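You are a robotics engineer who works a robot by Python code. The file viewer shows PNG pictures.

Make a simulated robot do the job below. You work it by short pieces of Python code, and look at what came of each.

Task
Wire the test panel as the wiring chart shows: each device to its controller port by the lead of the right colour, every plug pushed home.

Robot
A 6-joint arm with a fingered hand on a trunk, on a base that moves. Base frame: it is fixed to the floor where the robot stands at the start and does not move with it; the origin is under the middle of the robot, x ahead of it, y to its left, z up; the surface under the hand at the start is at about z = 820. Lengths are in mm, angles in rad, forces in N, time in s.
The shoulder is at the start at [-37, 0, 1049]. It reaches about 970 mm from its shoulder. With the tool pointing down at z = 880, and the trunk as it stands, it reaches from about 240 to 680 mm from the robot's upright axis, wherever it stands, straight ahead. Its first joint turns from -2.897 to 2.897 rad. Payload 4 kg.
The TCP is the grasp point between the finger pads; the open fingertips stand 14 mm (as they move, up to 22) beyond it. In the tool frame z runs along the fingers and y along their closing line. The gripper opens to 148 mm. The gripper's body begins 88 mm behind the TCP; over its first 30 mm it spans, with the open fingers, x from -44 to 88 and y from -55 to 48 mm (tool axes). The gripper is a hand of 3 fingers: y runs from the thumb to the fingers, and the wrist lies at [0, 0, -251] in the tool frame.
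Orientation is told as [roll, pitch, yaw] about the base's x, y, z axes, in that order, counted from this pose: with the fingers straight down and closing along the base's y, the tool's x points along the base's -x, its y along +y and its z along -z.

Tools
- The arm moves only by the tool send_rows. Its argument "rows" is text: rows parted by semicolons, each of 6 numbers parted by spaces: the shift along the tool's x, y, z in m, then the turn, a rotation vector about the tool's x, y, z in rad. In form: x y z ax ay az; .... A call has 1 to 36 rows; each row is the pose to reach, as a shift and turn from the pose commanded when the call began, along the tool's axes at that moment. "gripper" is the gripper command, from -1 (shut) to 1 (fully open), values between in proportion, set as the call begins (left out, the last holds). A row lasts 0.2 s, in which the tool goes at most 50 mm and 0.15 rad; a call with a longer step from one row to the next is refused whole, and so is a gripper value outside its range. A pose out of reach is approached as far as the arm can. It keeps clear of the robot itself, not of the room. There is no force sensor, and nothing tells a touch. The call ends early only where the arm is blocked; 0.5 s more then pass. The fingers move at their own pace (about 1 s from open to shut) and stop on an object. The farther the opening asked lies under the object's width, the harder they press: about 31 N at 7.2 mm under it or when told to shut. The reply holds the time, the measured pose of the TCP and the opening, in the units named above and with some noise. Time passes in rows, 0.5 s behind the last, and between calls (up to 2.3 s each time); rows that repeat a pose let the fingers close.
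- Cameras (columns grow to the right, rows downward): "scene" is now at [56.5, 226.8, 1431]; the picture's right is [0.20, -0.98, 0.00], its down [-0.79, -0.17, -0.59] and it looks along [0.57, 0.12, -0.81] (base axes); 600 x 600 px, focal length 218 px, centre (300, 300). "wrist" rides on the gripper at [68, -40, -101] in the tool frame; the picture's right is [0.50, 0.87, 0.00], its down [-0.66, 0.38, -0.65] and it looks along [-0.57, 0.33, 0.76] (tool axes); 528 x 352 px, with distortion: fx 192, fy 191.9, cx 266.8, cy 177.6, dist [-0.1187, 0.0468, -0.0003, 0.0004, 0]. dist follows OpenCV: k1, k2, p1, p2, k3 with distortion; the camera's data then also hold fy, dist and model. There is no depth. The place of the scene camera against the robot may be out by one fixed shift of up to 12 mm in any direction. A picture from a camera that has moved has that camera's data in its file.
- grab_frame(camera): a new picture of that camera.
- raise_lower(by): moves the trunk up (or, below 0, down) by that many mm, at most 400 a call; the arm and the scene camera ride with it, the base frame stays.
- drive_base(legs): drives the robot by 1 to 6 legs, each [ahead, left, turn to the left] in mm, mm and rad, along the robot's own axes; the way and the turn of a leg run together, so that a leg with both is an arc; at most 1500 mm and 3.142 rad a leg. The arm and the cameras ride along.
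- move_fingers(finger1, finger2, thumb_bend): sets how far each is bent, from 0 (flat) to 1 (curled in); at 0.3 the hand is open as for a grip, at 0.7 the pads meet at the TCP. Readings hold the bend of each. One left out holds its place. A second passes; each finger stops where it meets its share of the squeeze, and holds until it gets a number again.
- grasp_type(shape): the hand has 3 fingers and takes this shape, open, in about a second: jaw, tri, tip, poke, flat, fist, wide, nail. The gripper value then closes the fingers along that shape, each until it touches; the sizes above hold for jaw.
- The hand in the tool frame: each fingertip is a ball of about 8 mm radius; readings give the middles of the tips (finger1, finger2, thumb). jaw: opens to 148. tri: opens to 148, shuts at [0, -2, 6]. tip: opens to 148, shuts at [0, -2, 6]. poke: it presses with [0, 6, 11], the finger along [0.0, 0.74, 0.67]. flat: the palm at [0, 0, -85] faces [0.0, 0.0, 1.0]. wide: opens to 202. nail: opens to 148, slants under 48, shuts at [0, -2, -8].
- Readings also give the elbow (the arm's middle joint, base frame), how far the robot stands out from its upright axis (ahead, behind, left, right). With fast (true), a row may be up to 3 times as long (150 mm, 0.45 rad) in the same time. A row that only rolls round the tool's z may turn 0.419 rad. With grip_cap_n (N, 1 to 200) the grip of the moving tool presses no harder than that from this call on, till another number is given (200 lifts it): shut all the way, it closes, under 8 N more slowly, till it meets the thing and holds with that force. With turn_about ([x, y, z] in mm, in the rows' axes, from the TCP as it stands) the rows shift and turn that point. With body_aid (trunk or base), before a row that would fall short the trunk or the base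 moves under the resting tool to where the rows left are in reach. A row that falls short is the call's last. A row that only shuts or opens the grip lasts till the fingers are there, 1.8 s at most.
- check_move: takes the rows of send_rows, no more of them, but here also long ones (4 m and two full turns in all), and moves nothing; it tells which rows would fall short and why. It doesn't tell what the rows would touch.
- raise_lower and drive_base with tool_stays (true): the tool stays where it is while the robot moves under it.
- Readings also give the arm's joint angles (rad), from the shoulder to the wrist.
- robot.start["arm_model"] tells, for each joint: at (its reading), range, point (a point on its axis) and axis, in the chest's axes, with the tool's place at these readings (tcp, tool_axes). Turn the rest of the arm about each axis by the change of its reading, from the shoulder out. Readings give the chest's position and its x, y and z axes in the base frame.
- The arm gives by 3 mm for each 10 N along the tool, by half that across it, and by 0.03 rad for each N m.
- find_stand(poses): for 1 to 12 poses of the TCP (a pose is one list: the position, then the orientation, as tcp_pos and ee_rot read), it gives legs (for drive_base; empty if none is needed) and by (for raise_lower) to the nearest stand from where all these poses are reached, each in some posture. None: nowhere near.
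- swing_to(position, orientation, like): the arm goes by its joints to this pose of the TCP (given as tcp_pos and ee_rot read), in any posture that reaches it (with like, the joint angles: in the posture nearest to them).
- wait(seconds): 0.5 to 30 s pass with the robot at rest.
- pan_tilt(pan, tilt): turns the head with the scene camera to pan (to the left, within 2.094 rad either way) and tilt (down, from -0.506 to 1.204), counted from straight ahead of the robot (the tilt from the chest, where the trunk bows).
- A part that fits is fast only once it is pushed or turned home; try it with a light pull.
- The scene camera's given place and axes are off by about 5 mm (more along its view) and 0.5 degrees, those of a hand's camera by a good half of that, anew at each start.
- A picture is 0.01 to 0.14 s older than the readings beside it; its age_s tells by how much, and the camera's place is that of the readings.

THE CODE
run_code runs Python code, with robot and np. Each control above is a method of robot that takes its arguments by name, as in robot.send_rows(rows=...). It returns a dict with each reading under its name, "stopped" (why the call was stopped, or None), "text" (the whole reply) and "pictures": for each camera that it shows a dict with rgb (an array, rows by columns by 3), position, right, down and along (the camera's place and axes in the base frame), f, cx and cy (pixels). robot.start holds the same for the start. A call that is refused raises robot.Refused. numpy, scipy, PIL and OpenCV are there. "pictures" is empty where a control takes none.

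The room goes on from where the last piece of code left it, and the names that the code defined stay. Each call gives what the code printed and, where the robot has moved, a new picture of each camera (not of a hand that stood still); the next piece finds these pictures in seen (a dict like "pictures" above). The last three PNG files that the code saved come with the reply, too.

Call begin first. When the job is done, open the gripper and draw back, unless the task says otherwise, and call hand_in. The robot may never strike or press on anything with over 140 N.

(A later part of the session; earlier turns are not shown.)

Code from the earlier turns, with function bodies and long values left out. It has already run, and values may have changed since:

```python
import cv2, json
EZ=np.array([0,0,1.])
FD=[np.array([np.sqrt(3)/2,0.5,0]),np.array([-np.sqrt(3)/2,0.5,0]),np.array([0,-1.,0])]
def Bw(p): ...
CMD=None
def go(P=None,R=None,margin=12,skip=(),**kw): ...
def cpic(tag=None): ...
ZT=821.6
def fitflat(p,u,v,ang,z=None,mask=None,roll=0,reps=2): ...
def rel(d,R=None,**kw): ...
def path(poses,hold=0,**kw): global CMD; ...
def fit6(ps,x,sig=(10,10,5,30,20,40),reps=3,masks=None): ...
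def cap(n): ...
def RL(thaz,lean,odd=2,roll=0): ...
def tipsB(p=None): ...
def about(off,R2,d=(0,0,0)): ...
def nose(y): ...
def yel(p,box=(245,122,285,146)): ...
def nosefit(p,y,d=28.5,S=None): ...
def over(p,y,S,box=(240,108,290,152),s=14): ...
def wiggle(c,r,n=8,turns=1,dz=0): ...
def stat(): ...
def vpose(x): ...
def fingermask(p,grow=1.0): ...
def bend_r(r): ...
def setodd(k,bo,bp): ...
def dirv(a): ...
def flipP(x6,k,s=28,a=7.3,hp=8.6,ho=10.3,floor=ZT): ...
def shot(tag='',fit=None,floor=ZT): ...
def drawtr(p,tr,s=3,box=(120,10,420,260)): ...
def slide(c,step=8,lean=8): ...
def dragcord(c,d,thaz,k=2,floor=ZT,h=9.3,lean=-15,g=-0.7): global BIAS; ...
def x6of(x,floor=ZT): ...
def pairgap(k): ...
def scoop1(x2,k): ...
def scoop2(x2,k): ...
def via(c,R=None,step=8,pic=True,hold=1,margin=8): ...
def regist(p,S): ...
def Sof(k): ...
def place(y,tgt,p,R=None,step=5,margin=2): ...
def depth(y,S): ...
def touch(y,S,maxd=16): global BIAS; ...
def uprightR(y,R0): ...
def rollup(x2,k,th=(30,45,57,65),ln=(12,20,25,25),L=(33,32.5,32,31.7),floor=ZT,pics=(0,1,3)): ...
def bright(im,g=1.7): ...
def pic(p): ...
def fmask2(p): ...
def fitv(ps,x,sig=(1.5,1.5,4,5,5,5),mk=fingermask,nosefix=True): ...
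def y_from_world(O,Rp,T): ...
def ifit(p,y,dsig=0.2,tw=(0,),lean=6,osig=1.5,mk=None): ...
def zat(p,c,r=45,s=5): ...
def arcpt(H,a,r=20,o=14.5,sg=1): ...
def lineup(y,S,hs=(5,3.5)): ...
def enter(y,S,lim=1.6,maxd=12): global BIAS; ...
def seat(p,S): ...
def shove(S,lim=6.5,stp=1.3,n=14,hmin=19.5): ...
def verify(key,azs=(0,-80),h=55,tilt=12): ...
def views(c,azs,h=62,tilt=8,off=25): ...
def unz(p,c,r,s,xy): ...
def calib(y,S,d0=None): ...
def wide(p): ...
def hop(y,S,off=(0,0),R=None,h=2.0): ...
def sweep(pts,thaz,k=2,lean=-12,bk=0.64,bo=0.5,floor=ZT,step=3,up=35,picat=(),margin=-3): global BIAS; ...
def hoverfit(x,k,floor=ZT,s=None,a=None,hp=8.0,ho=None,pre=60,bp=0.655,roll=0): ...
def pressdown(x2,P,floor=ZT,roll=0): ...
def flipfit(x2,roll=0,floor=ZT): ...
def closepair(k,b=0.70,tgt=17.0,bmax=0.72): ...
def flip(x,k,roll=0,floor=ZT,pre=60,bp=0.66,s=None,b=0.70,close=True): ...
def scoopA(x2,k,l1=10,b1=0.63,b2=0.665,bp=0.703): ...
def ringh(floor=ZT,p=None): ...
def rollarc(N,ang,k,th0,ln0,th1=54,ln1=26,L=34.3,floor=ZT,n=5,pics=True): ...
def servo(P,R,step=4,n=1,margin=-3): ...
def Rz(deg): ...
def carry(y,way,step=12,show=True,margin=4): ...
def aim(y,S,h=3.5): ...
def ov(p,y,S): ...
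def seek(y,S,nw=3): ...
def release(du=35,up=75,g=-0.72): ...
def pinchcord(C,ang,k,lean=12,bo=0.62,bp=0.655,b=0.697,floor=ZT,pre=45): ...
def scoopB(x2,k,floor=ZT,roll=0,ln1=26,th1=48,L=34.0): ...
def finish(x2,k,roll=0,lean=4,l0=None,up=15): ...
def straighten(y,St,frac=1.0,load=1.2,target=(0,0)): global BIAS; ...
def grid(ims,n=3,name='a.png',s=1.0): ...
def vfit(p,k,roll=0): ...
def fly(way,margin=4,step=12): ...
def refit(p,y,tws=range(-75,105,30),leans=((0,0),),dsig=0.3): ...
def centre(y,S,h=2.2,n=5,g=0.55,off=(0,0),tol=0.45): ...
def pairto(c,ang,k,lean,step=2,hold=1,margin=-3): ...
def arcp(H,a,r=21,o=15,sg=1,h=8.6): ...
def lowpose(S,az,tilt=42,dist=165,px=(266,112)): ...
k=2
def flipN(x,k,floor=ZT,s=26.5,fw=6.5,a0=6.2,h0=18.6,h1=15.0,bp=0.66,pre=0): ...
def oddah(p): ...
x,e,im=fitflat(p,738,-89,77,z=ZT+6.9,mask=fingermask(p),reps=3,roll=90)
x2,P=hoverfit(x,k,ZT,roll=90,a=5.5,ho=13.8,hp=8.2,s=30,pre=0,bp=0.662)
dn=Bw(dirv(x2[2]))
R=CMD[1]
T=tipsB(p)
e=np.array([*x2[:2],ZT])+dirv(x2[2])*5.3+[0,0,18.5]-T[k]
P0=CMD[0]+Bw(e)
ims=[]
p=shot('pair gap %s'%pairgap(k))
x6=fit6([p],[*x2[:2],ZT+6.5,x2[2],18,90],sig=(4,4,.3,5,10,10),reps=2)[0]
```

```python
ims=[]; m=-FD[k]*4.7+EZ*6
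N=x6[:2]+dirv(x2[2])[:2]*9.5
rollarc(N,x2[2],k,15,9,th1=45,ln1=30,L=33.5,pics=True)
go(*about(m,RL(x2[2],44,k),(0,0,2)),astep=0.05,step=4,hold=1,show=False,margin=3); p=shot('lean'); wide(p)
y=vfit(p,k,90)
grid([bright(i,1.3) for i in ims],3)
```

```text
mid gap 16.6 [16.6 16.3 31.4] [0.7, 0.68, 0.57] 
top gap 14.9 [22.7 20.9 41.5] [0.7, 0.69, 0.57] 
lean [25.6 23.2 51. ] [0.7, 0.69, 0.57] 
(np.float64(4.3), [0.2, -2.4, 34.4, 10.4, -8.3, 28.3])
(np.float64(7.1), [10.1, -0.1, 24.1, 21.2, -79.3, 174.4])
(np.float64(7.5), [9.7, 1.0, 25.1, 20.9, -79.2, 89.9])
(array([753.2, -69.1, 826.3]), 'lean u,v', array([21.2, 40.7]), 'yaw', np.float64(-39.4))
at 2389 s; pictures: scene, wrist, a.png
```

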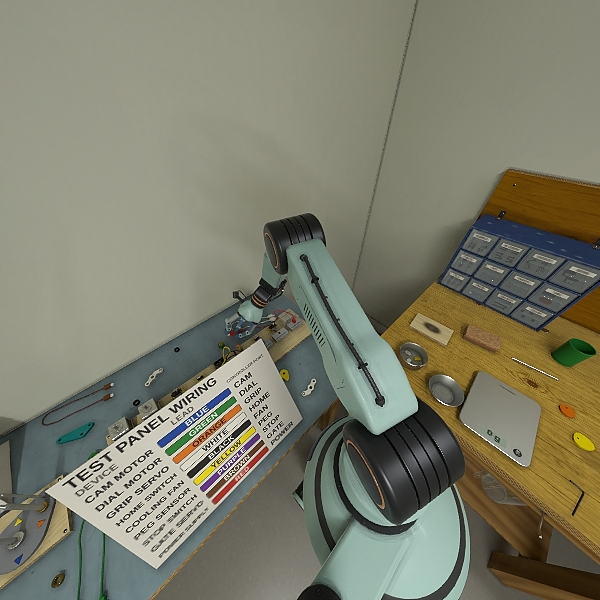

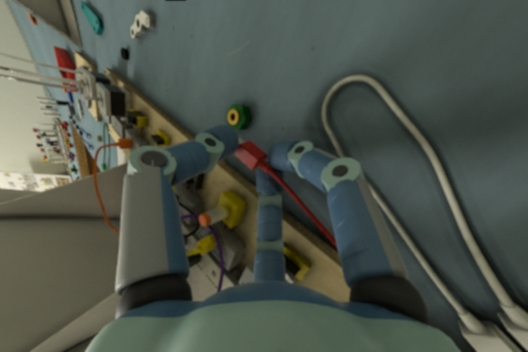

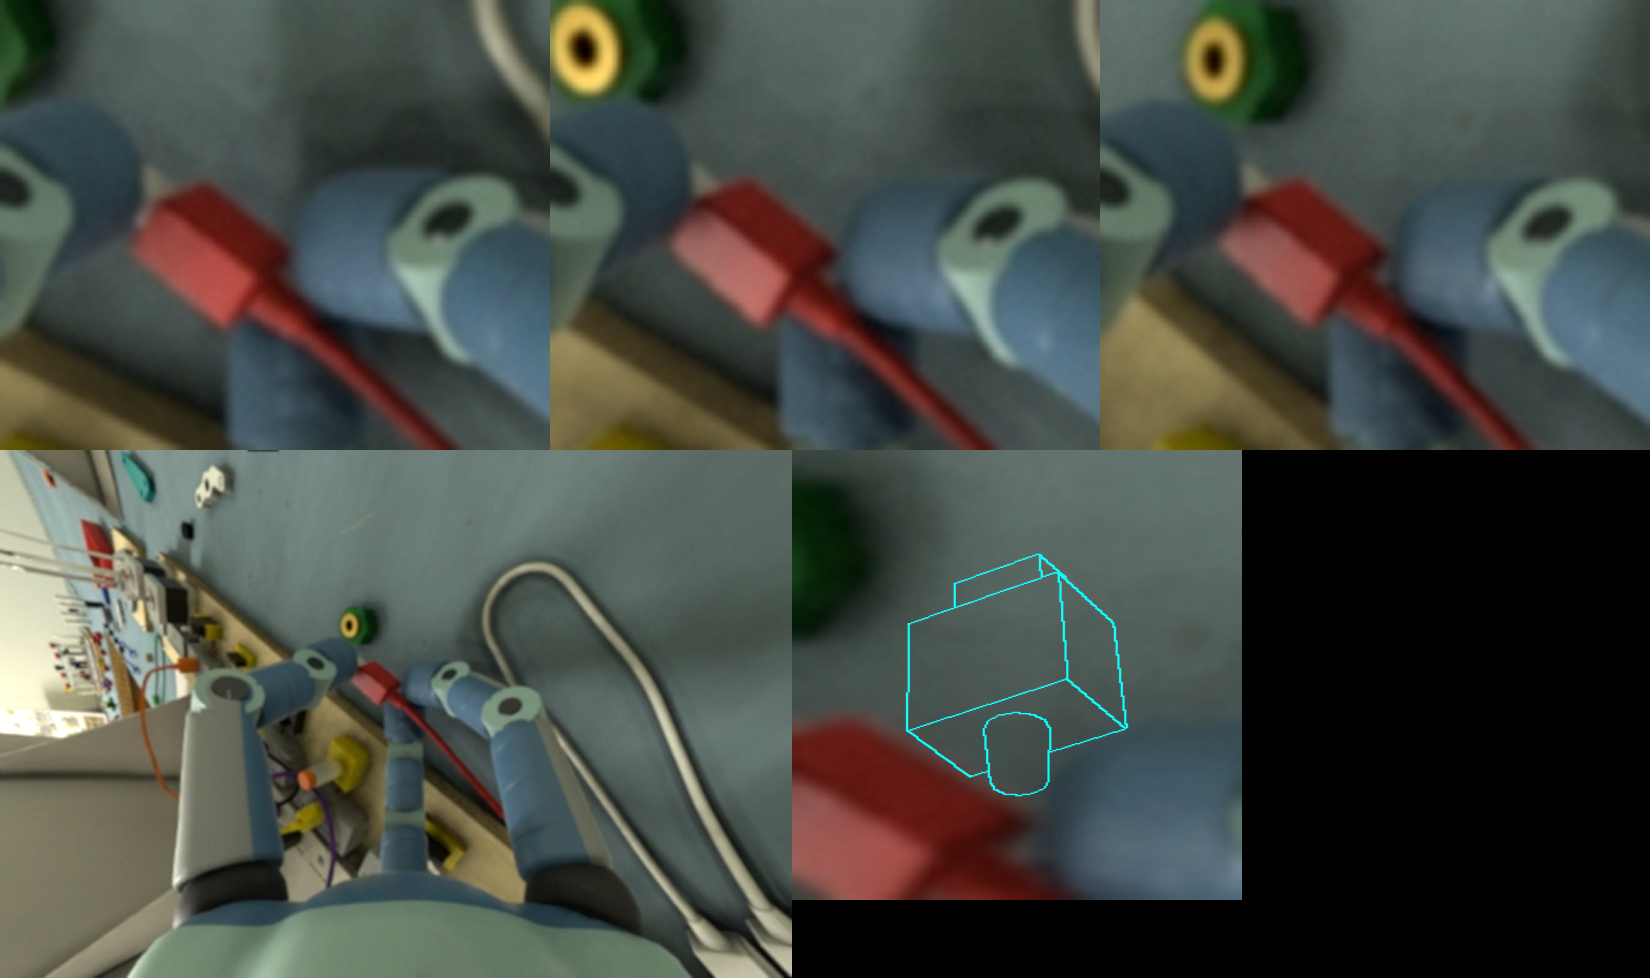

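```python
ims=[]
p=cpic(); T=tipsB(p); print(np.round(T,1)); M=T[:2].mean(0); dv=dirv(x2[2])
for pit in (-20,0,20,40):
    O=M+[0,0,5]+22*(dv*np.cos(np.radians(pit))-EZ*np.sin(np.radians(pit)))
    x6_,e,im=fit6([p],[*O,x2[2],pit,90],sig=(6,6,6,15,25,20),reps=3); print(pit,np.round(x6_,1),round(e,1)); im=im[0] if isinstance(im,list) else im; ims.append(cv2.resize(im[:,:im.shape[1]//2],(450,400)))
grid(ims,4)
```

```text
[[ 743.1 -105.7  847.2]
 [ 728.6 -103.6  844.8]
 [ 742.1  -80.   872.6]]
-20 [726.7 -67.6 842.2  75.3 -18.7 159.5] 5.8
0 [740.7 -79.8 857.4  67.5 -29.5 122.1] 9.0
20 [734.2 -72.7 845.6  77.3 -14.1 118.8] 8.6
40 [733.1 -71.7 842.4  75.8 -12.9 117.4] 5.1
at 2389 s; pictures: a.png
```

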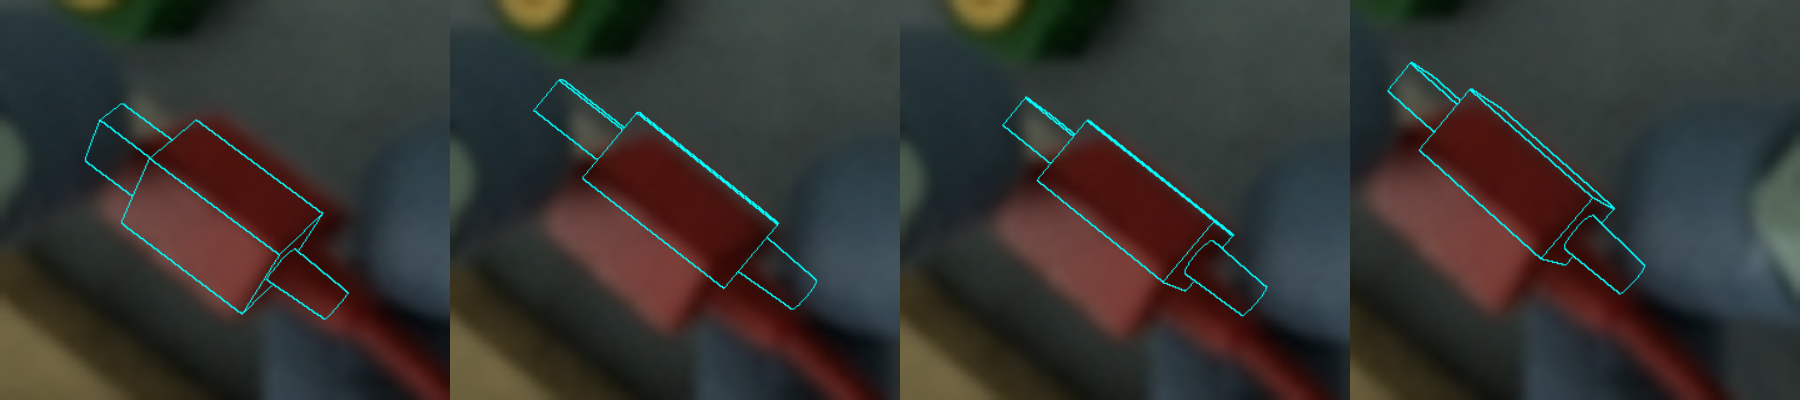

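```python
ims=[]
for d in (4,4,4):
    rel(-dn*d,step=2,hold=1,show=False); p=shot('back gap %s'%pairgap(k))
grid([bright(i,1.3) for i in ims],3)
```

```text
back gap 14.9 [25.7 23.3 51. ] [0.7, 0.69, 0.57] 
back gap 14.9 [25.3 23.  50.8] [0.7, 0.69, 0.57] 
back gap 14.9 [25.6 23.2 51. ] [0.7, 0.69, 0.57]
at 2392 s; pictures: scene, wrist, a.png
```

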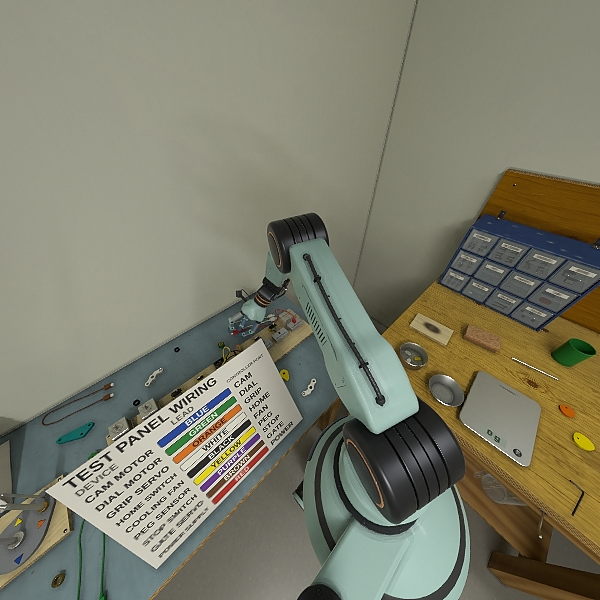

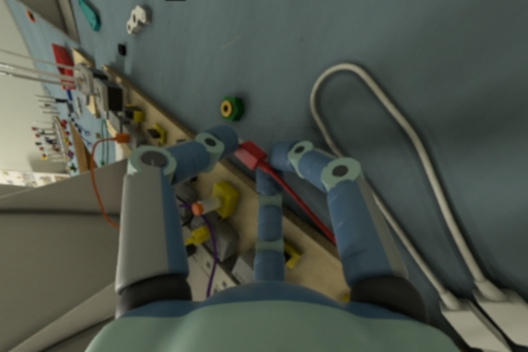

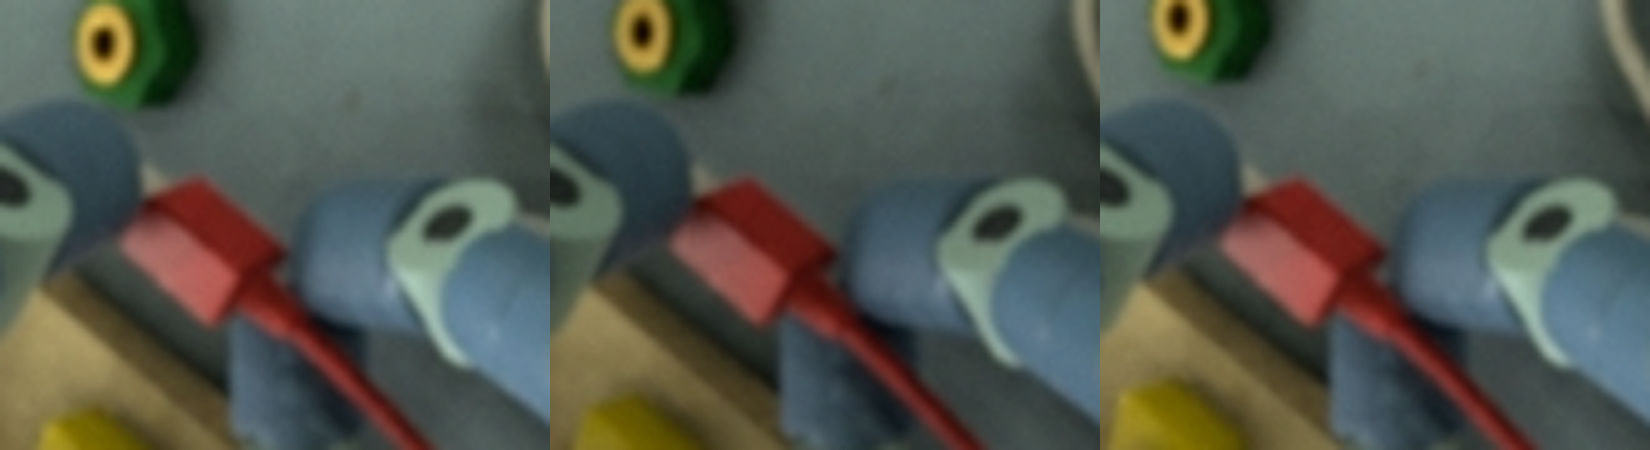

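```python
ims=[]
ang=x2[2]
p=cpic(); M=tipsB(p)[:2].mean(0)
pairto((M[0],M[1],ZT+20),ang,k,20,step=4,hold=0,margin=1)
pairto((M[0],M[1],ZT+10.5),ang,k,10,step=3,hold=1); p=shot('low')
setodd(k,0.52,None); p=shot('open'); T=tipsB(p); print(np.round(T,1))
x6=fit6([p],[*(M[:2]+dirv(ang)[:2]*24),ZT+6.5,ang,22,95],sig=(4,4,1,5,10,15),reps=3)[0]; print(np.round(x6,1))
grid([bright(i,1.3) for i in ims],3)
```

```text
low [12.4 11.4 19.9] [0.7, 0.69, 0.57] 
open [12.5 12.4 21.1] [0.7, 0.69, 0.52] 
[[ 739.4 -117.7  834.1]
 [ 725.  -115.2  834. ]
 [ 743.8  -73.4  842.7]]
[733.1 -91.9 821.5  78.   17.5 120.2]
at 2396 s; pictures: scene, wrist, a.png
```

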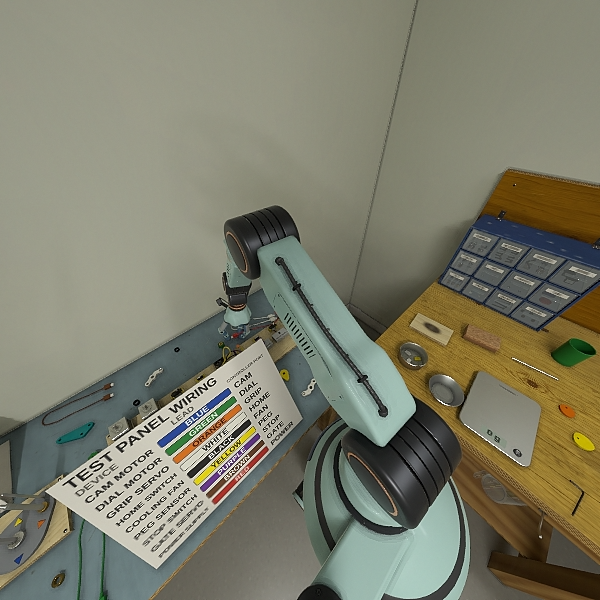

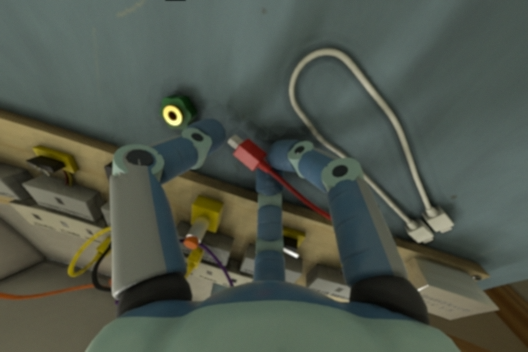

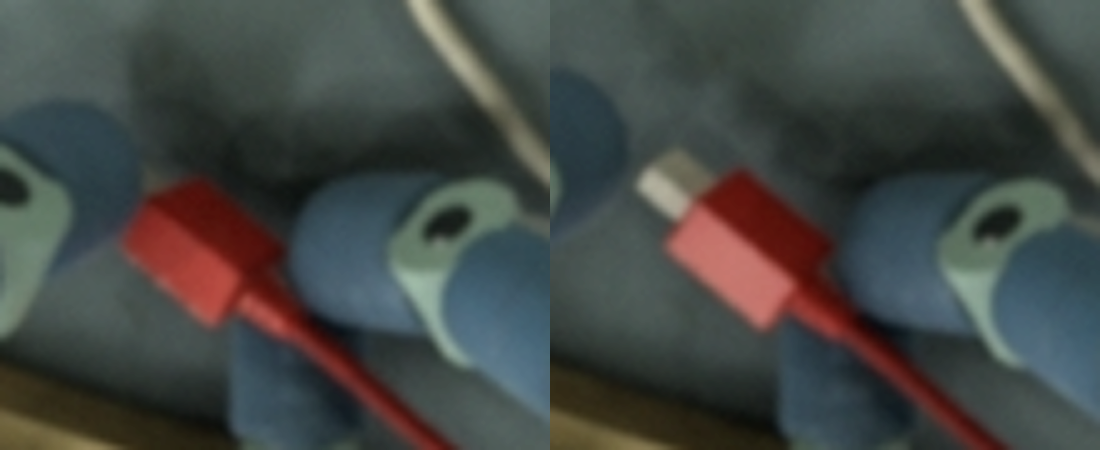

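```python
ims=[]
M=T[:2].mean(0); N=M[:2]+dirv(ang)[:2]*31.5
rollarc(N,ang,k,21,10,th1=46,ln1=30,L=33.8,pics=True)
go(*about(m,RL(ang,44,k),(0,0,2)),astep=0.05,step=4,hold=1,show=False,margin=3); p=shot('lean')
y=vfit(p,k,90)
grid([bright(i,1.3) for i in ims],4)
```

```text
mid gap 14.6 [17.9 17.6 36.1] [0.7, 0.69, 0.52] 
top gap 14.6 [23.6 23.1 46.5] [0.7, 0.69, 0.52] 
lean [24.5 23.2 56. ] [0.7, 0.69, 0.52] 
(np.float64(5.7), [-0.6, -2.4, 17.7, -12.4, -25.8, 111.2])
(np.float64(6.3), [0.5, -2.2, 23.1, 21.1, -13.4, 146.4])
(np.float64(9.5), [-0.7, -3.5, 18.2, -6.3, -37.9, 119.4])
(array([735.6, -78.6, 842.2]), 'lean u,v', array([ 1.7, 53.9]), 'yaw', np.float64(30.4))
at 2400 s; pictures: scene, wrist
```

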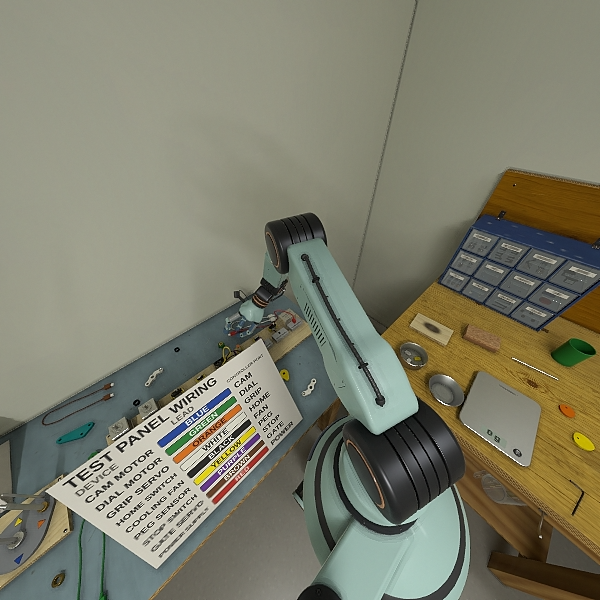

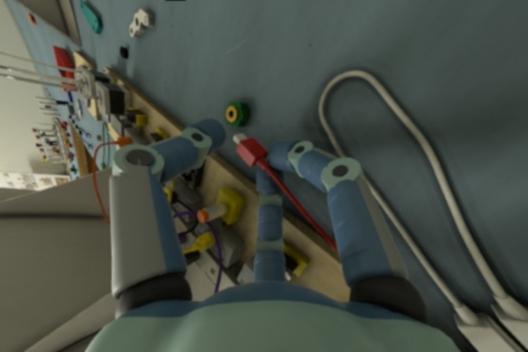

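```python
ims=ims[:3]
p=cpic(); T=tipsB(p); print(np.round(T,1)); M=T[:2].mean(0); dv=dirv(ang)
for pit in (0,15,30):
    O=M+[0,0,6]+22*(dv*np.cos(np.radians(pit))-EZ*np.sin(np.radians(pit)))
    x6_,e,im=fit6([p],[*O,ang,pit,90],sig=(3,3,3,10,15,10),reps=3); print(pit,np.round(x6_,1),round(e,1)); im=im[0] if isinstance(im,list) else im; ims.append(cv2.resize(im[:,:im.shape[1]//2],(550,450)))
grid([bright(i,1.3) for i in ims],3)
```

```text
[[ 741.1 -108.6  846.1]
 [ 726.9 -106.   844.8]
 [ 742.4  -76.   877.6]]
0 [734.  -81.  846.3  83.3   9.5 127.2] 9.3
15 [736.4 -79.1 845.9  71.7  -4.3 115.9] 10.8
30 [735.4 -83.5 851.7  82.5   5.3 149.2] 7.4
at 2400 s; pictures: a.png
```

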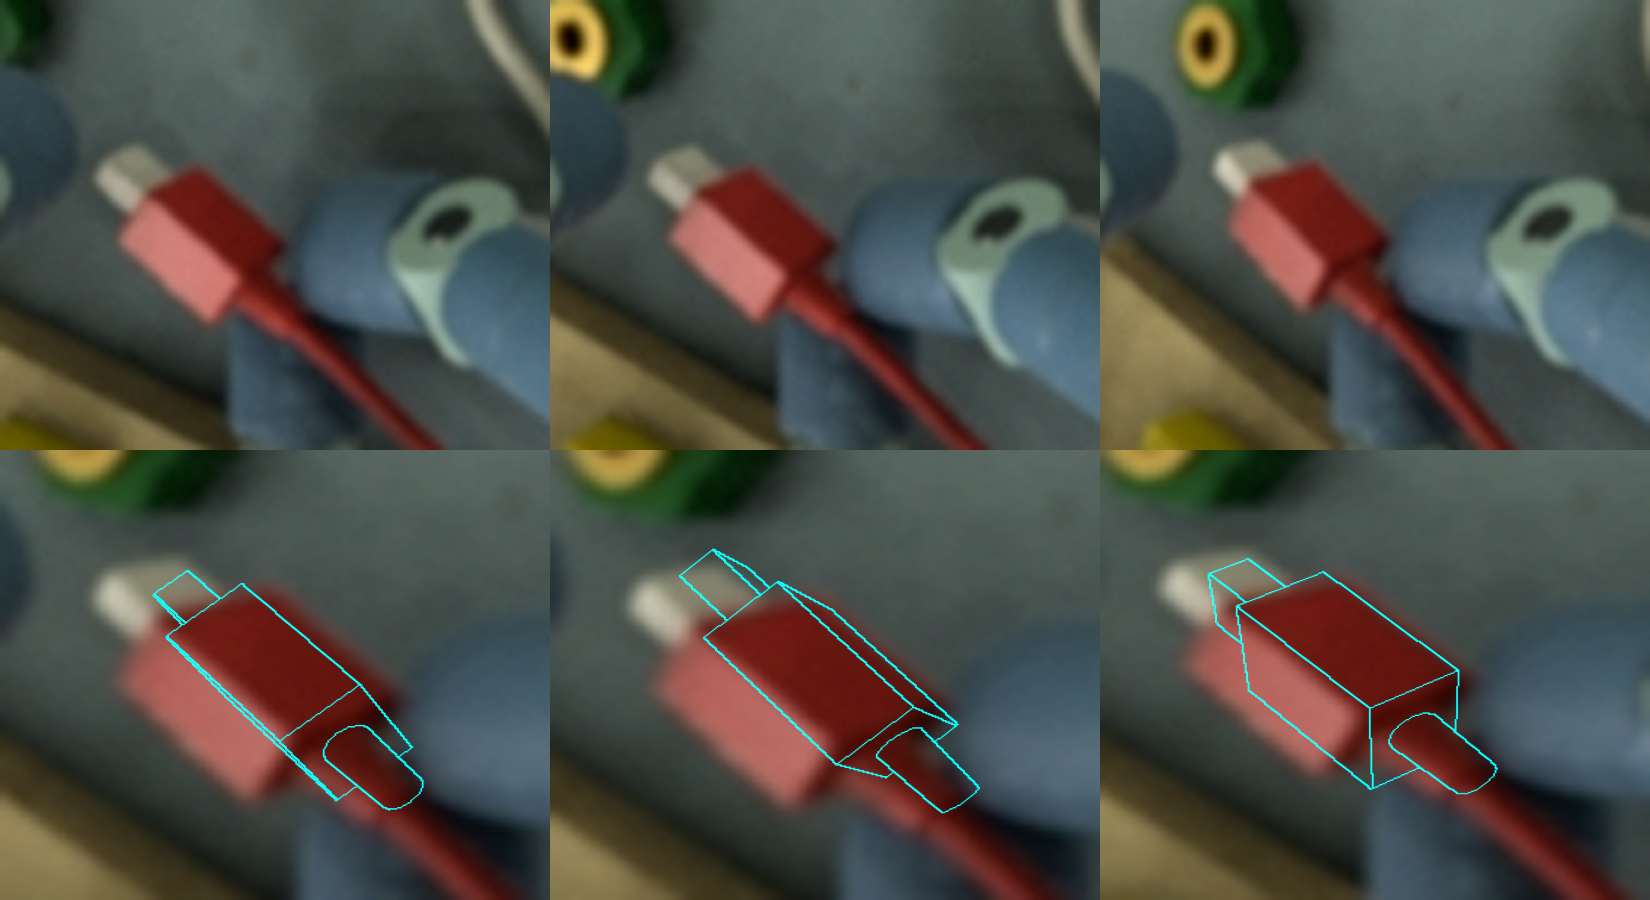

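```python
ims=[]
pairto((M[0],M[1],ZT+17),ang,k,26,step=3,hold=1,margin=1); shot('low')
for d in (5,5):
    rel(-dn*d,step=2,hold=1,show=False); p=shot('back gap %s'%pairgap(k))
grid([bright(i,1.3) for i in ims],3)
```

```text
low [18.9 18.  39.1] [0.7, 0.69, 0.52] 
back gap 14.5 [18.1 17.2 38.2] [0.7, 0.69, 0.52] 
back gap 14.5 [18.4 17.6 38.7] [0.7, 0.69, 0.52]
at 2404 s; pictures: scene, wrist, a.png
```

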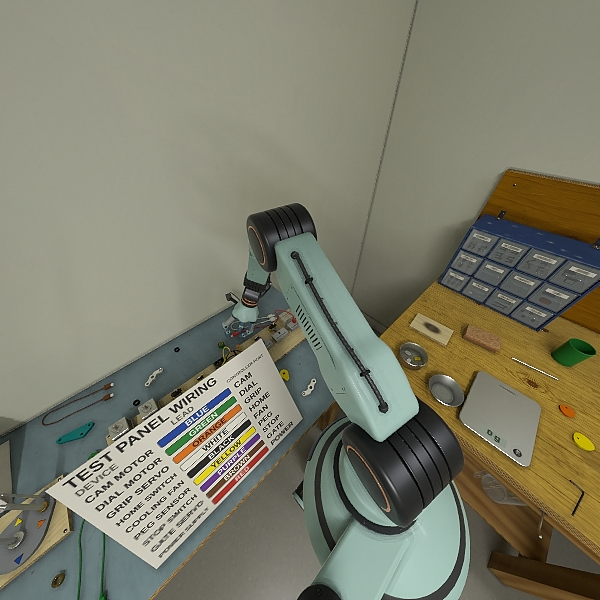

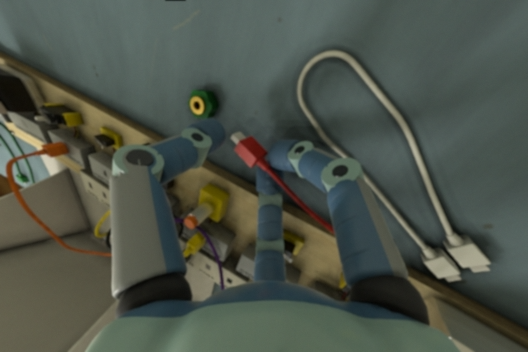

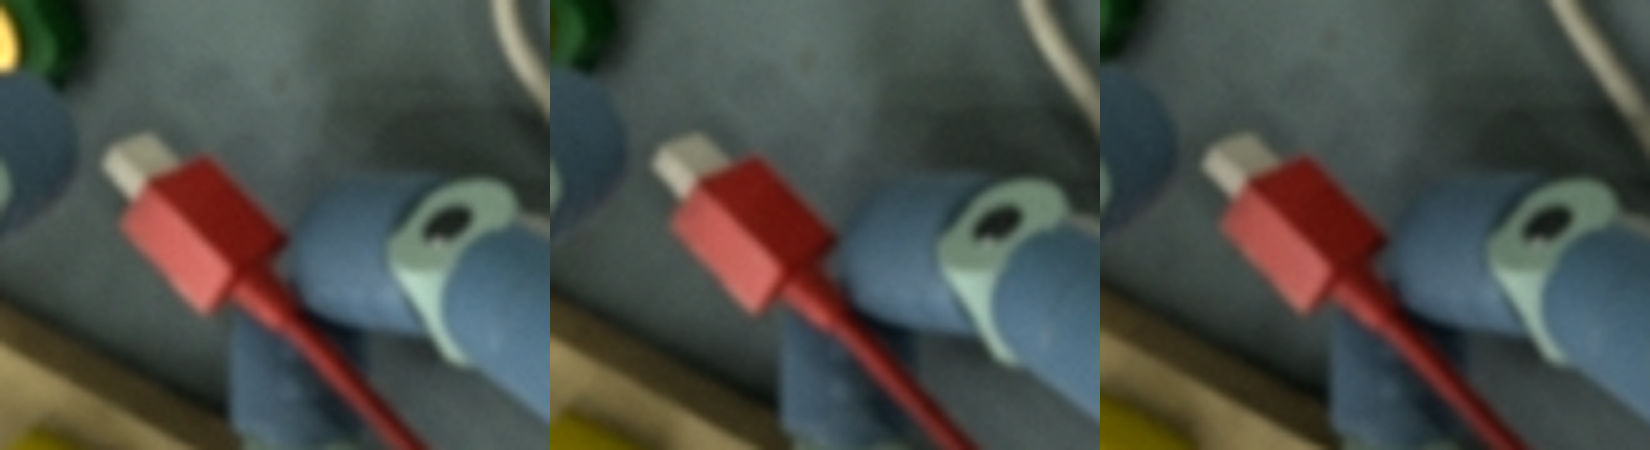

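```python
ims=[]
p=cpic(); M=tipsB(p)[:2].mean(0)
pairto((M[0],M[1],ZT+9),ang,k,10,step=3,hold=1); setodd(k,0.52,0.65); shot('down')
rel([0,0,20],step=4,hold=2,show=False); p=shot('up')
c=M[:2]+dirv(ang)[:2]*24
for r0 in (90,0):
    x,e,im=fitflat(p,*c,ang,z=ZT+(6.9 if r0 else 4.3),mask=fingermask(p),reps=3,roll=r0); print(r0,x,e); ims.append(cv2.resize(im[:,:im.shape[1]//2],(550,450)))
grid([bright(i,1.3) for i in ims],2)
```

```text
down [ 8.3  8.3 17.1] [0.65, 0.65, 0.52] 
up [28.9 28.6 38.1] [0.65, 0.65, 0.52] 
90 [739.  -90.8  72.1] 4.171244801042209
0 [737.1 -90.1  67.7] 10.257944174028212
at 2408 s; pictures: scene, wrist, a.png
```

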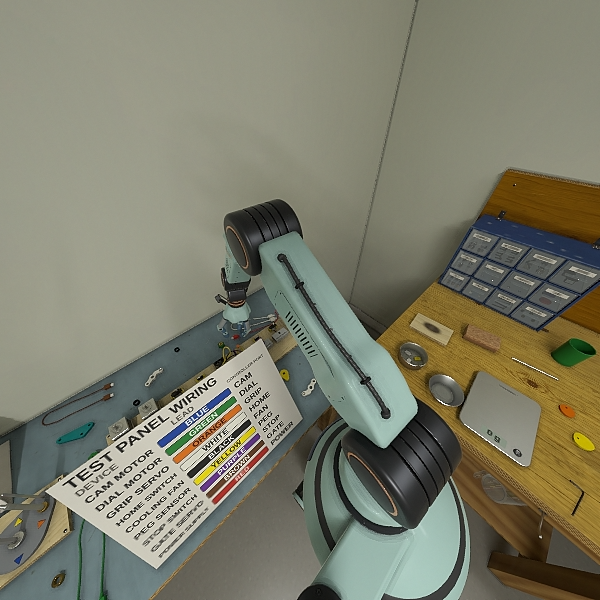

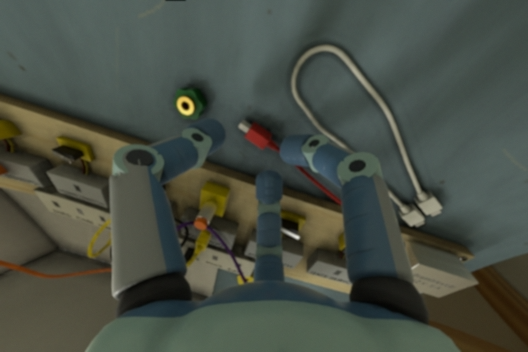

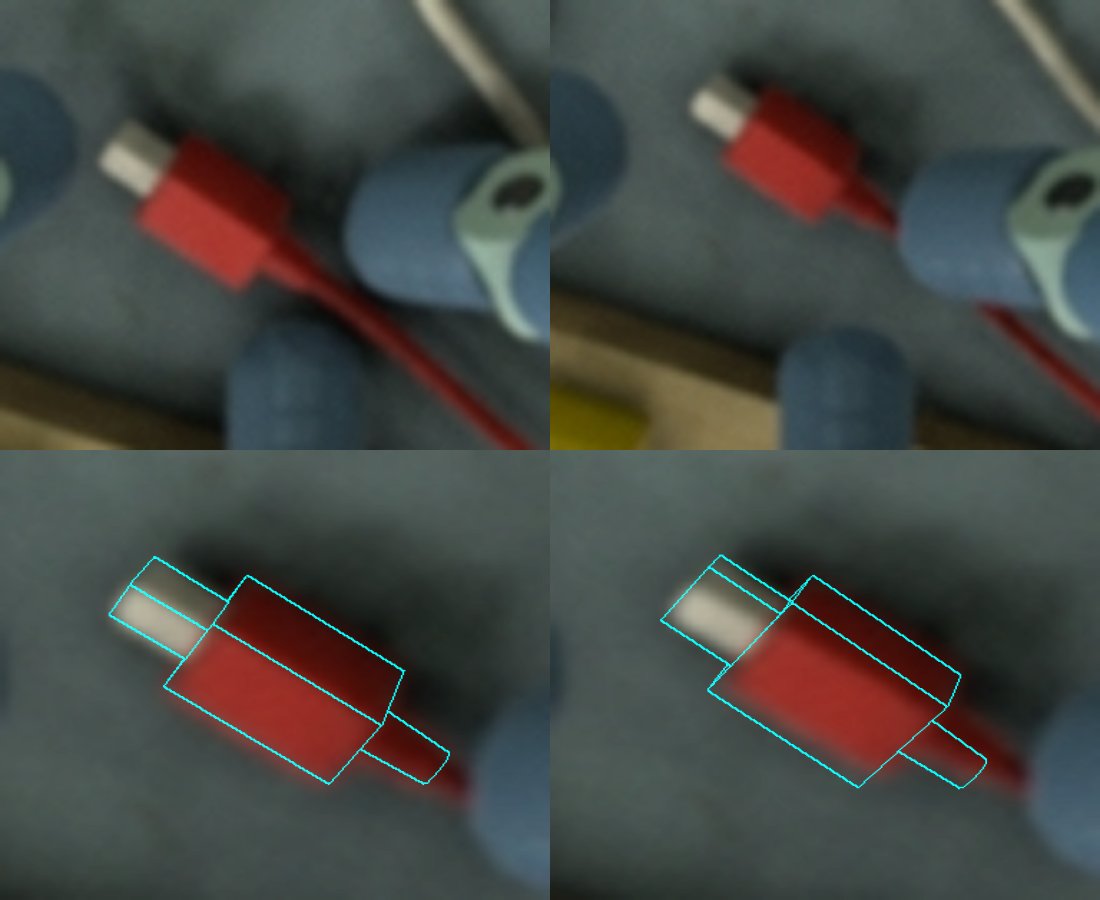

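```python
ims=[]
def flipN(x,k,floor=ZT,s=34,pre=0,b=0.70,close=True):
    global x2,dn
    x2,P=hoverfit(x,k,floor,roll=90,a=5.5,ho=13.8,hp=8.2,s=s,pre=pre,bp=0.662)
    dn=Bw(dirv(x2[2])); R=CMD[1]; cap(10)
    p=cpic(); T=tipsB(p); e=np.array([*x2[:2],floor])+dirv(x2[2])*5.3+[0,0,18.5]-T[k]; e[:2]*=0.7
    P0=CMD[0]+Bw(e)
    for i,(f,g) in enumerate([(0,0),(1,1.8),(2.2,3.5),(3.4,5.0)]):
        path([(P0+dn*f-np.array([0,0,g]),R)],hold=1)
        if i in (0,3): p=shot('s'); print(oddah(p))
    if close: setodd(k,None,b); p=shot('pair gap %s'%pairgap(k))
    return x2
x,e,im=fitflat(p,739,-90.8,72,z=ZT+6.9,mask=fingermask(p),reps=3,roll=90)
x2=flipN(x,k)
grid([bright(i,1.3) for i in ims],2)
```

```text
fit [738.6 -90.9  72.9] 4.8
s [11.9 11.2 18.9] [0.66, 0.66, 0.54] 
[ 6.2 -0.8 18.9]
s [ 7.5  6.7 15.6] [0.66, 0.66, 0.52] 
[10.4 -0.2 15.6]
pair gap 16.8 [ 7.9  7.8 14.2] [0.7, 0.7, 0.54]
at 2417 s; pictures: scene, wrist, a.png
```

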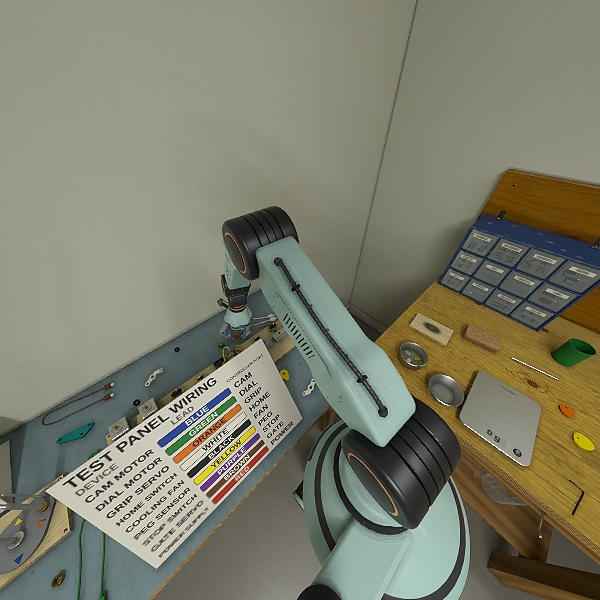

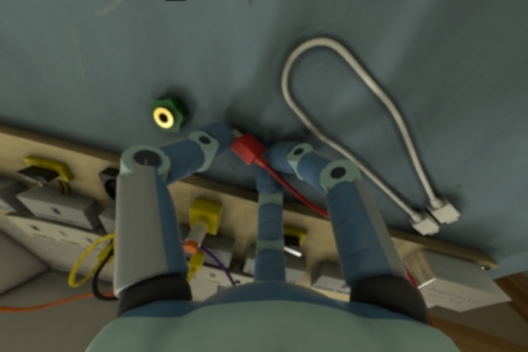

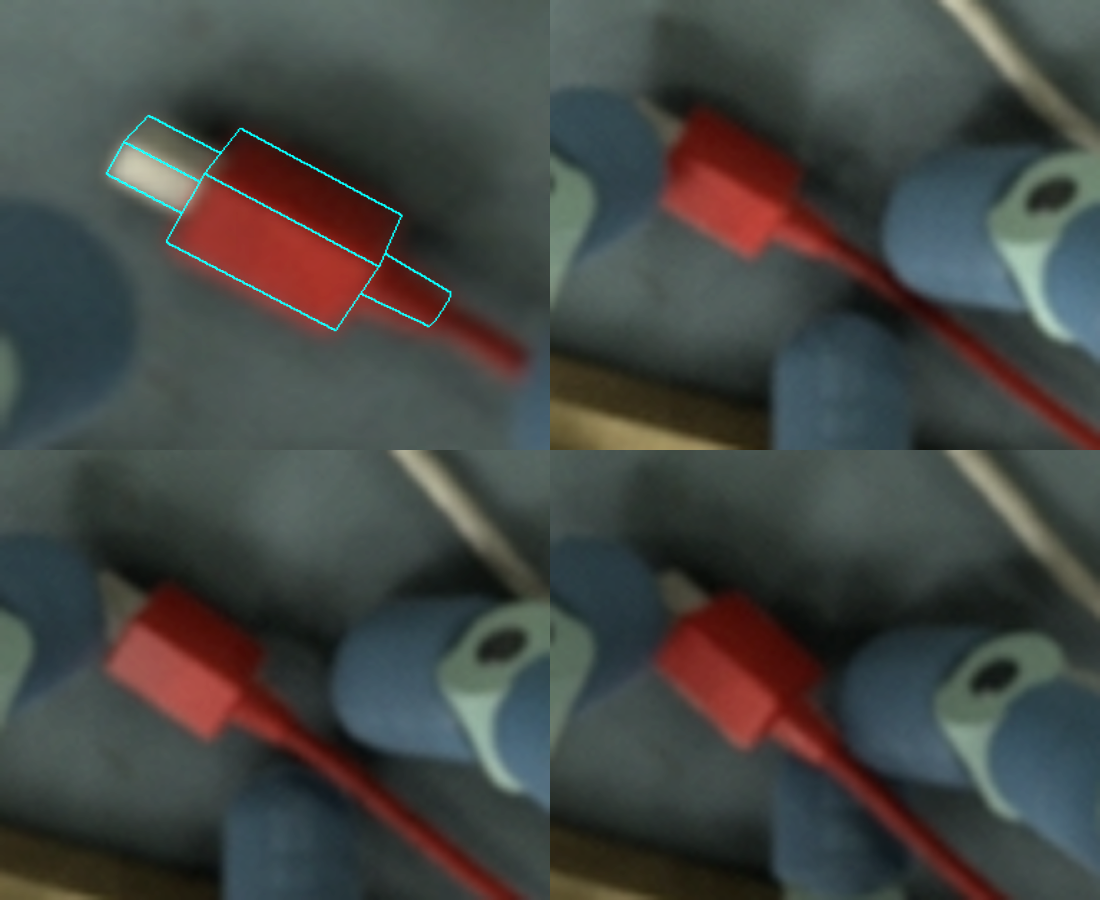

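```python
ims=[]; ang=x2[2]
rel([0,0,1.5],hold=0,show=False); setodd(k,0.52,0.70)
p=cpic(); M=tipsB(p)[:2].mean(0); N=M[:2]+dirv(ang)[:2]*35.5
rollarc(N,ang,k,15,9,th1=42,ln1=30,L=36.8,pics=True)
go(*about(m,RL(ang,44,k),(0,0,2)),astep=0.05,step=4,hold=1,show=False,margin=3); p=shot('lean')
grid([bright(i,1.3) for i in ims],3)
```

```text
mid gap 14.9 [17.7 17.9 35.5] [0.7, 0.7, 0.52] 
top gap 14.9 [25.7 25.7 48.6] [0.7, 0.7, 0.52] 
lean [27.1 26.9 58.6] [0.7, 0.7, 0.52]
at 2424 s; pictures: scene, wrist, a.png
```

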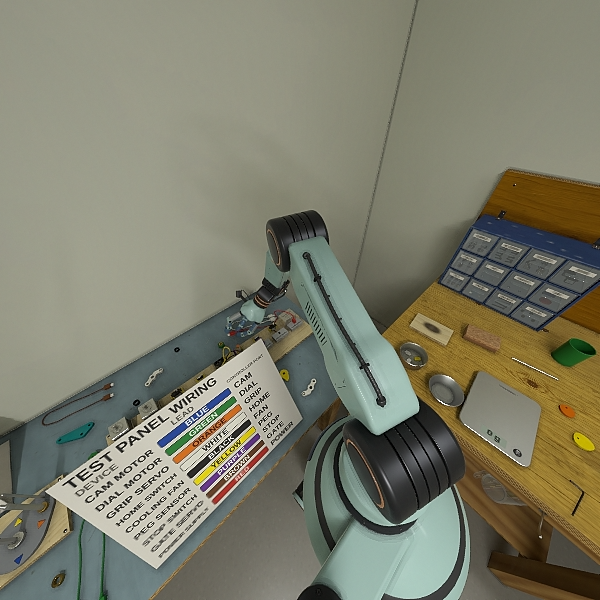

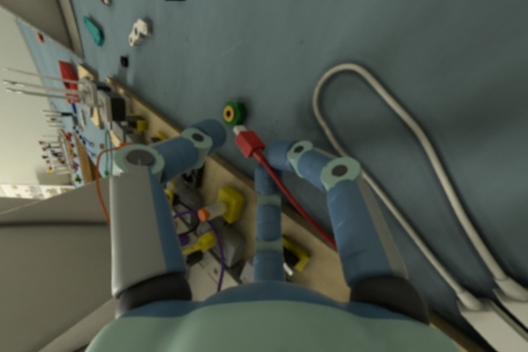

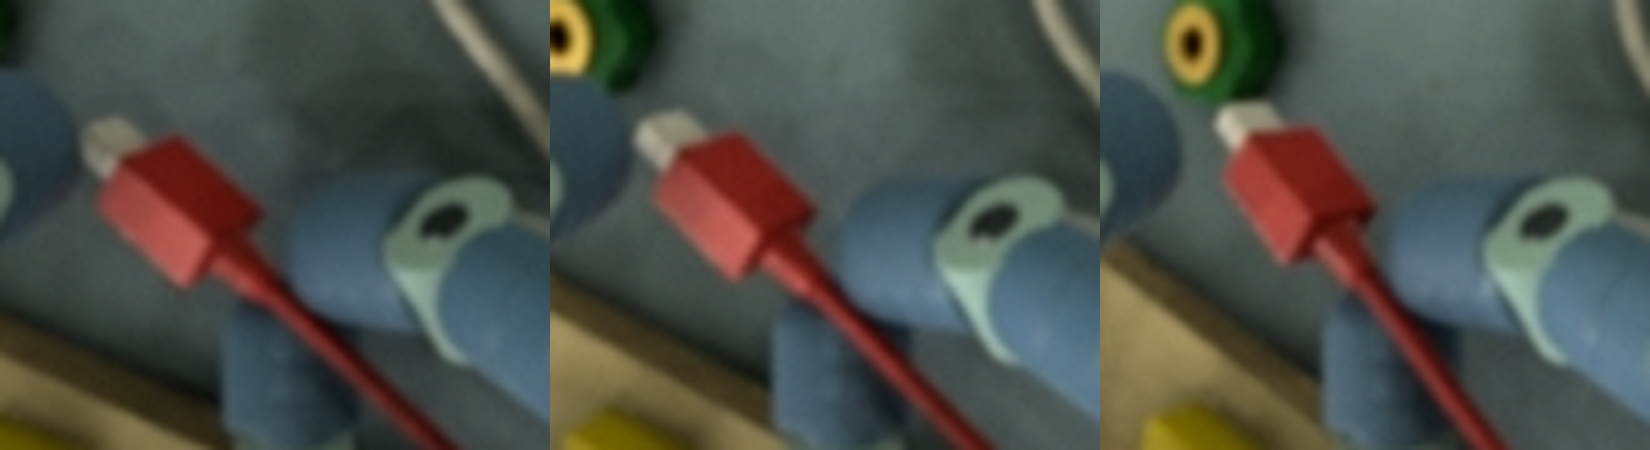

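```python
ims=[]
go(*about(m,RL(ang,54,k),(0,0,3)),astep=0.05,step=4,hold=1,show=False,margin=2); p=shot('lean')
for b in (0.60,0.635):
    setodd(k,b,None); shot('b gap %s'%pairgap(k))
grid([bright(i,1.3) for i in ims],3)
```

```text
lean [31.  30.7 67.8] [0.7, 0.7, 0.52] 
b gap 14.9 [31.  30.7 55.9] [0.7, 0.7, 0.59] 
b gap 14.9 [31.  30.7 51. ] [0.7, 0.7, 0.63]
at 2427 s; pictures: scene, wrist, a.png
```

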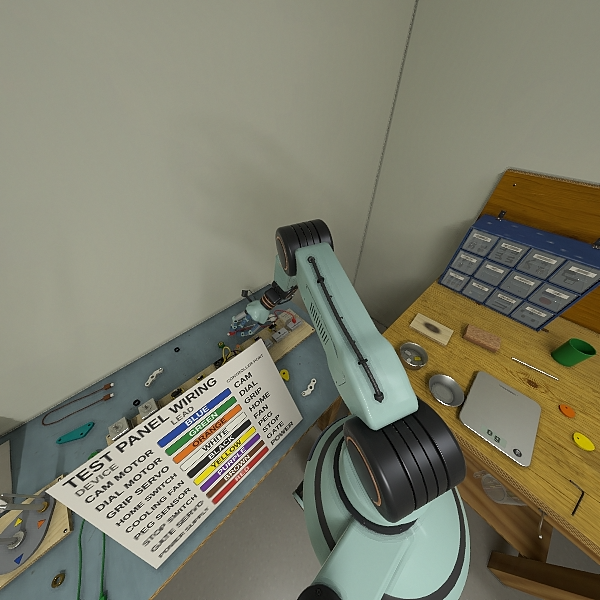

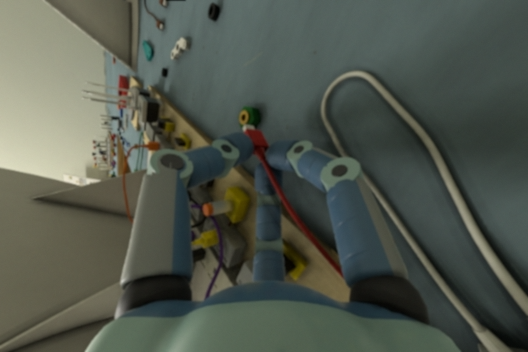

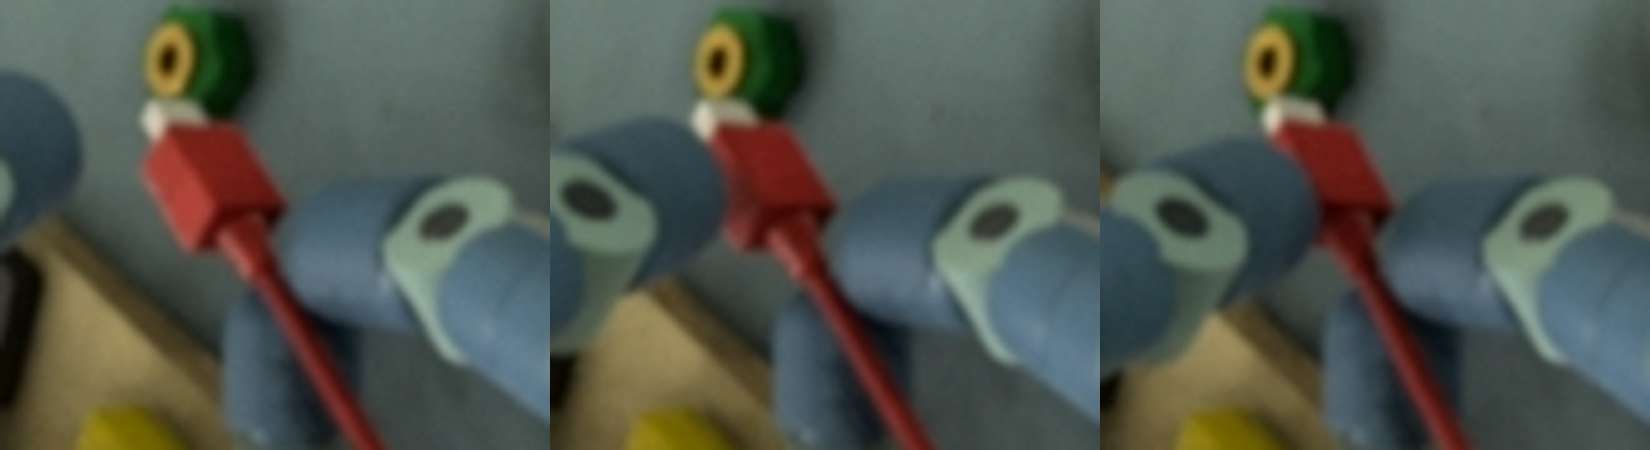

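```python
ims=[]
for b in (0.66,0.684):
    setodd(k,b,None); shot('b gap %s'%pairgap(k))
grid([bright(i,1.3) for i in ims],3)
```

```text
b gap 14.9 [31.  30.7 46.6] [0.7, 0.7, 0.66] 
b gap 16.2 [31.  33.1 43.9] [0.7, 0.7, 0.67]
at 2429 s; pictures: scene, wrist, a.png
```

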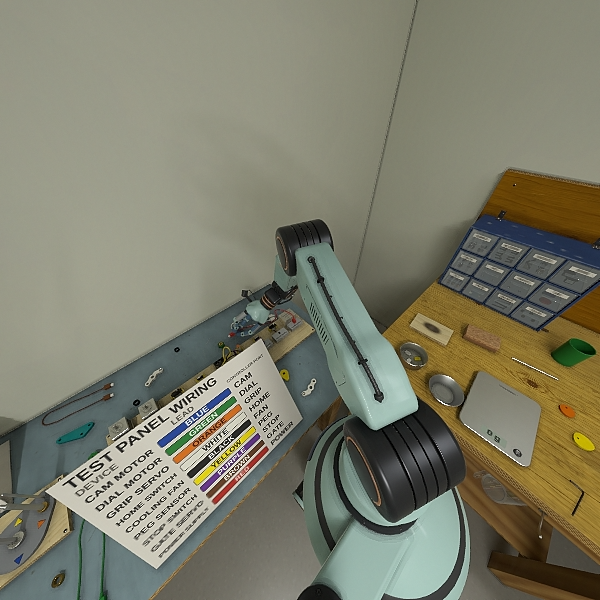

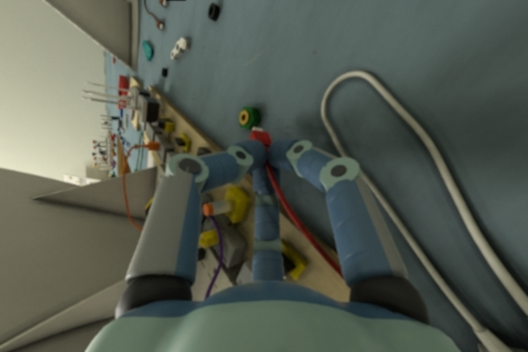

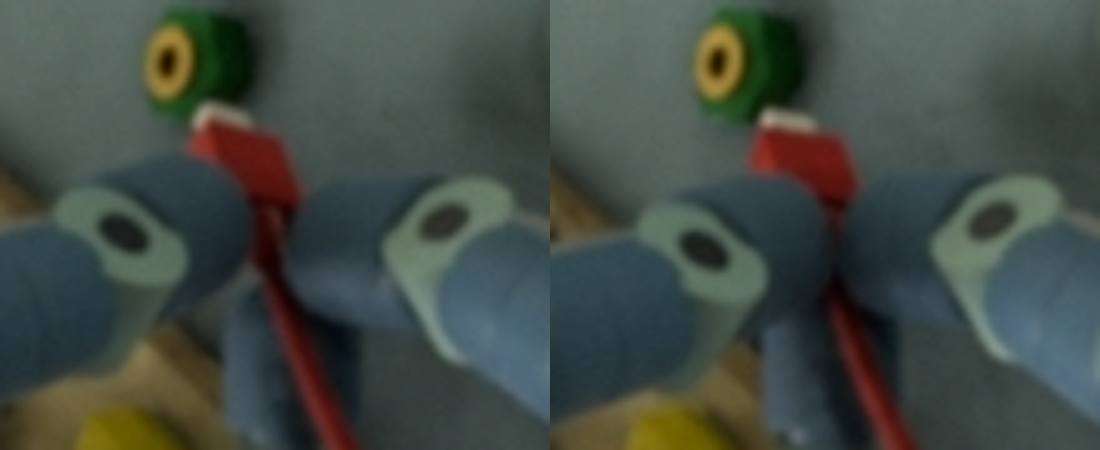

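```python
ims=[]
y,p=finish(x2,k,roll=90,lean=0,up=22)
y=refit(p,[0,0,28,0,-10,90],tws=(-20,0,20,40),leans=((0,0),(0,-10)),dsig=2); pic(p)
grid(ims,3)
```

```text
c [30.5 31.7 43.9] [0.7, 0.7, 0.67] 
held [65.3 66.1 67.2] [0.69, 0.7, 0.68] 
(np.float64(4.7), [0.6, -2.6, 30.1, -4.2, -16.2, 78.0])
(np.float64(4.7), [0.8, -2.7, 29.9, -4.3, -16.2, 78.6])
(np.float64(6.1), [-0.0, -2.0, 28.6, -5.5, -14.5, 170.5])
(np.float64(6.5), [0.0, -0.9, 28.6, -5.8, -18.7, 174.4])
(array([735.4, -96.3, 852.3]), 'lean u,v', array([ 0.6, 16.4]), 'yaw', np.float64(84.6))
(np.float64(4.7), [0.0, -2.0, 31.7, -4.3, -16.0, 78.0])
(np.float64(4.7), [-0.0, -1.8, 31.6, -4.2, -16.3, 78.0])
(np.float64(4.7), [0.1, -2.0, 31.4, -4.2, -16.3, 78.2])
(np.float64(4.7), [-0.1, -1.8, 31.5, -3.9, -16.5, 78.4])
(array([734.6, -96.4, 850.7]), 'lean u,v', array([ 0.4, 16.3]), 'yaw', np.float64(84.6))
at 2435 s; pictures: scene, wrist, a.png
```

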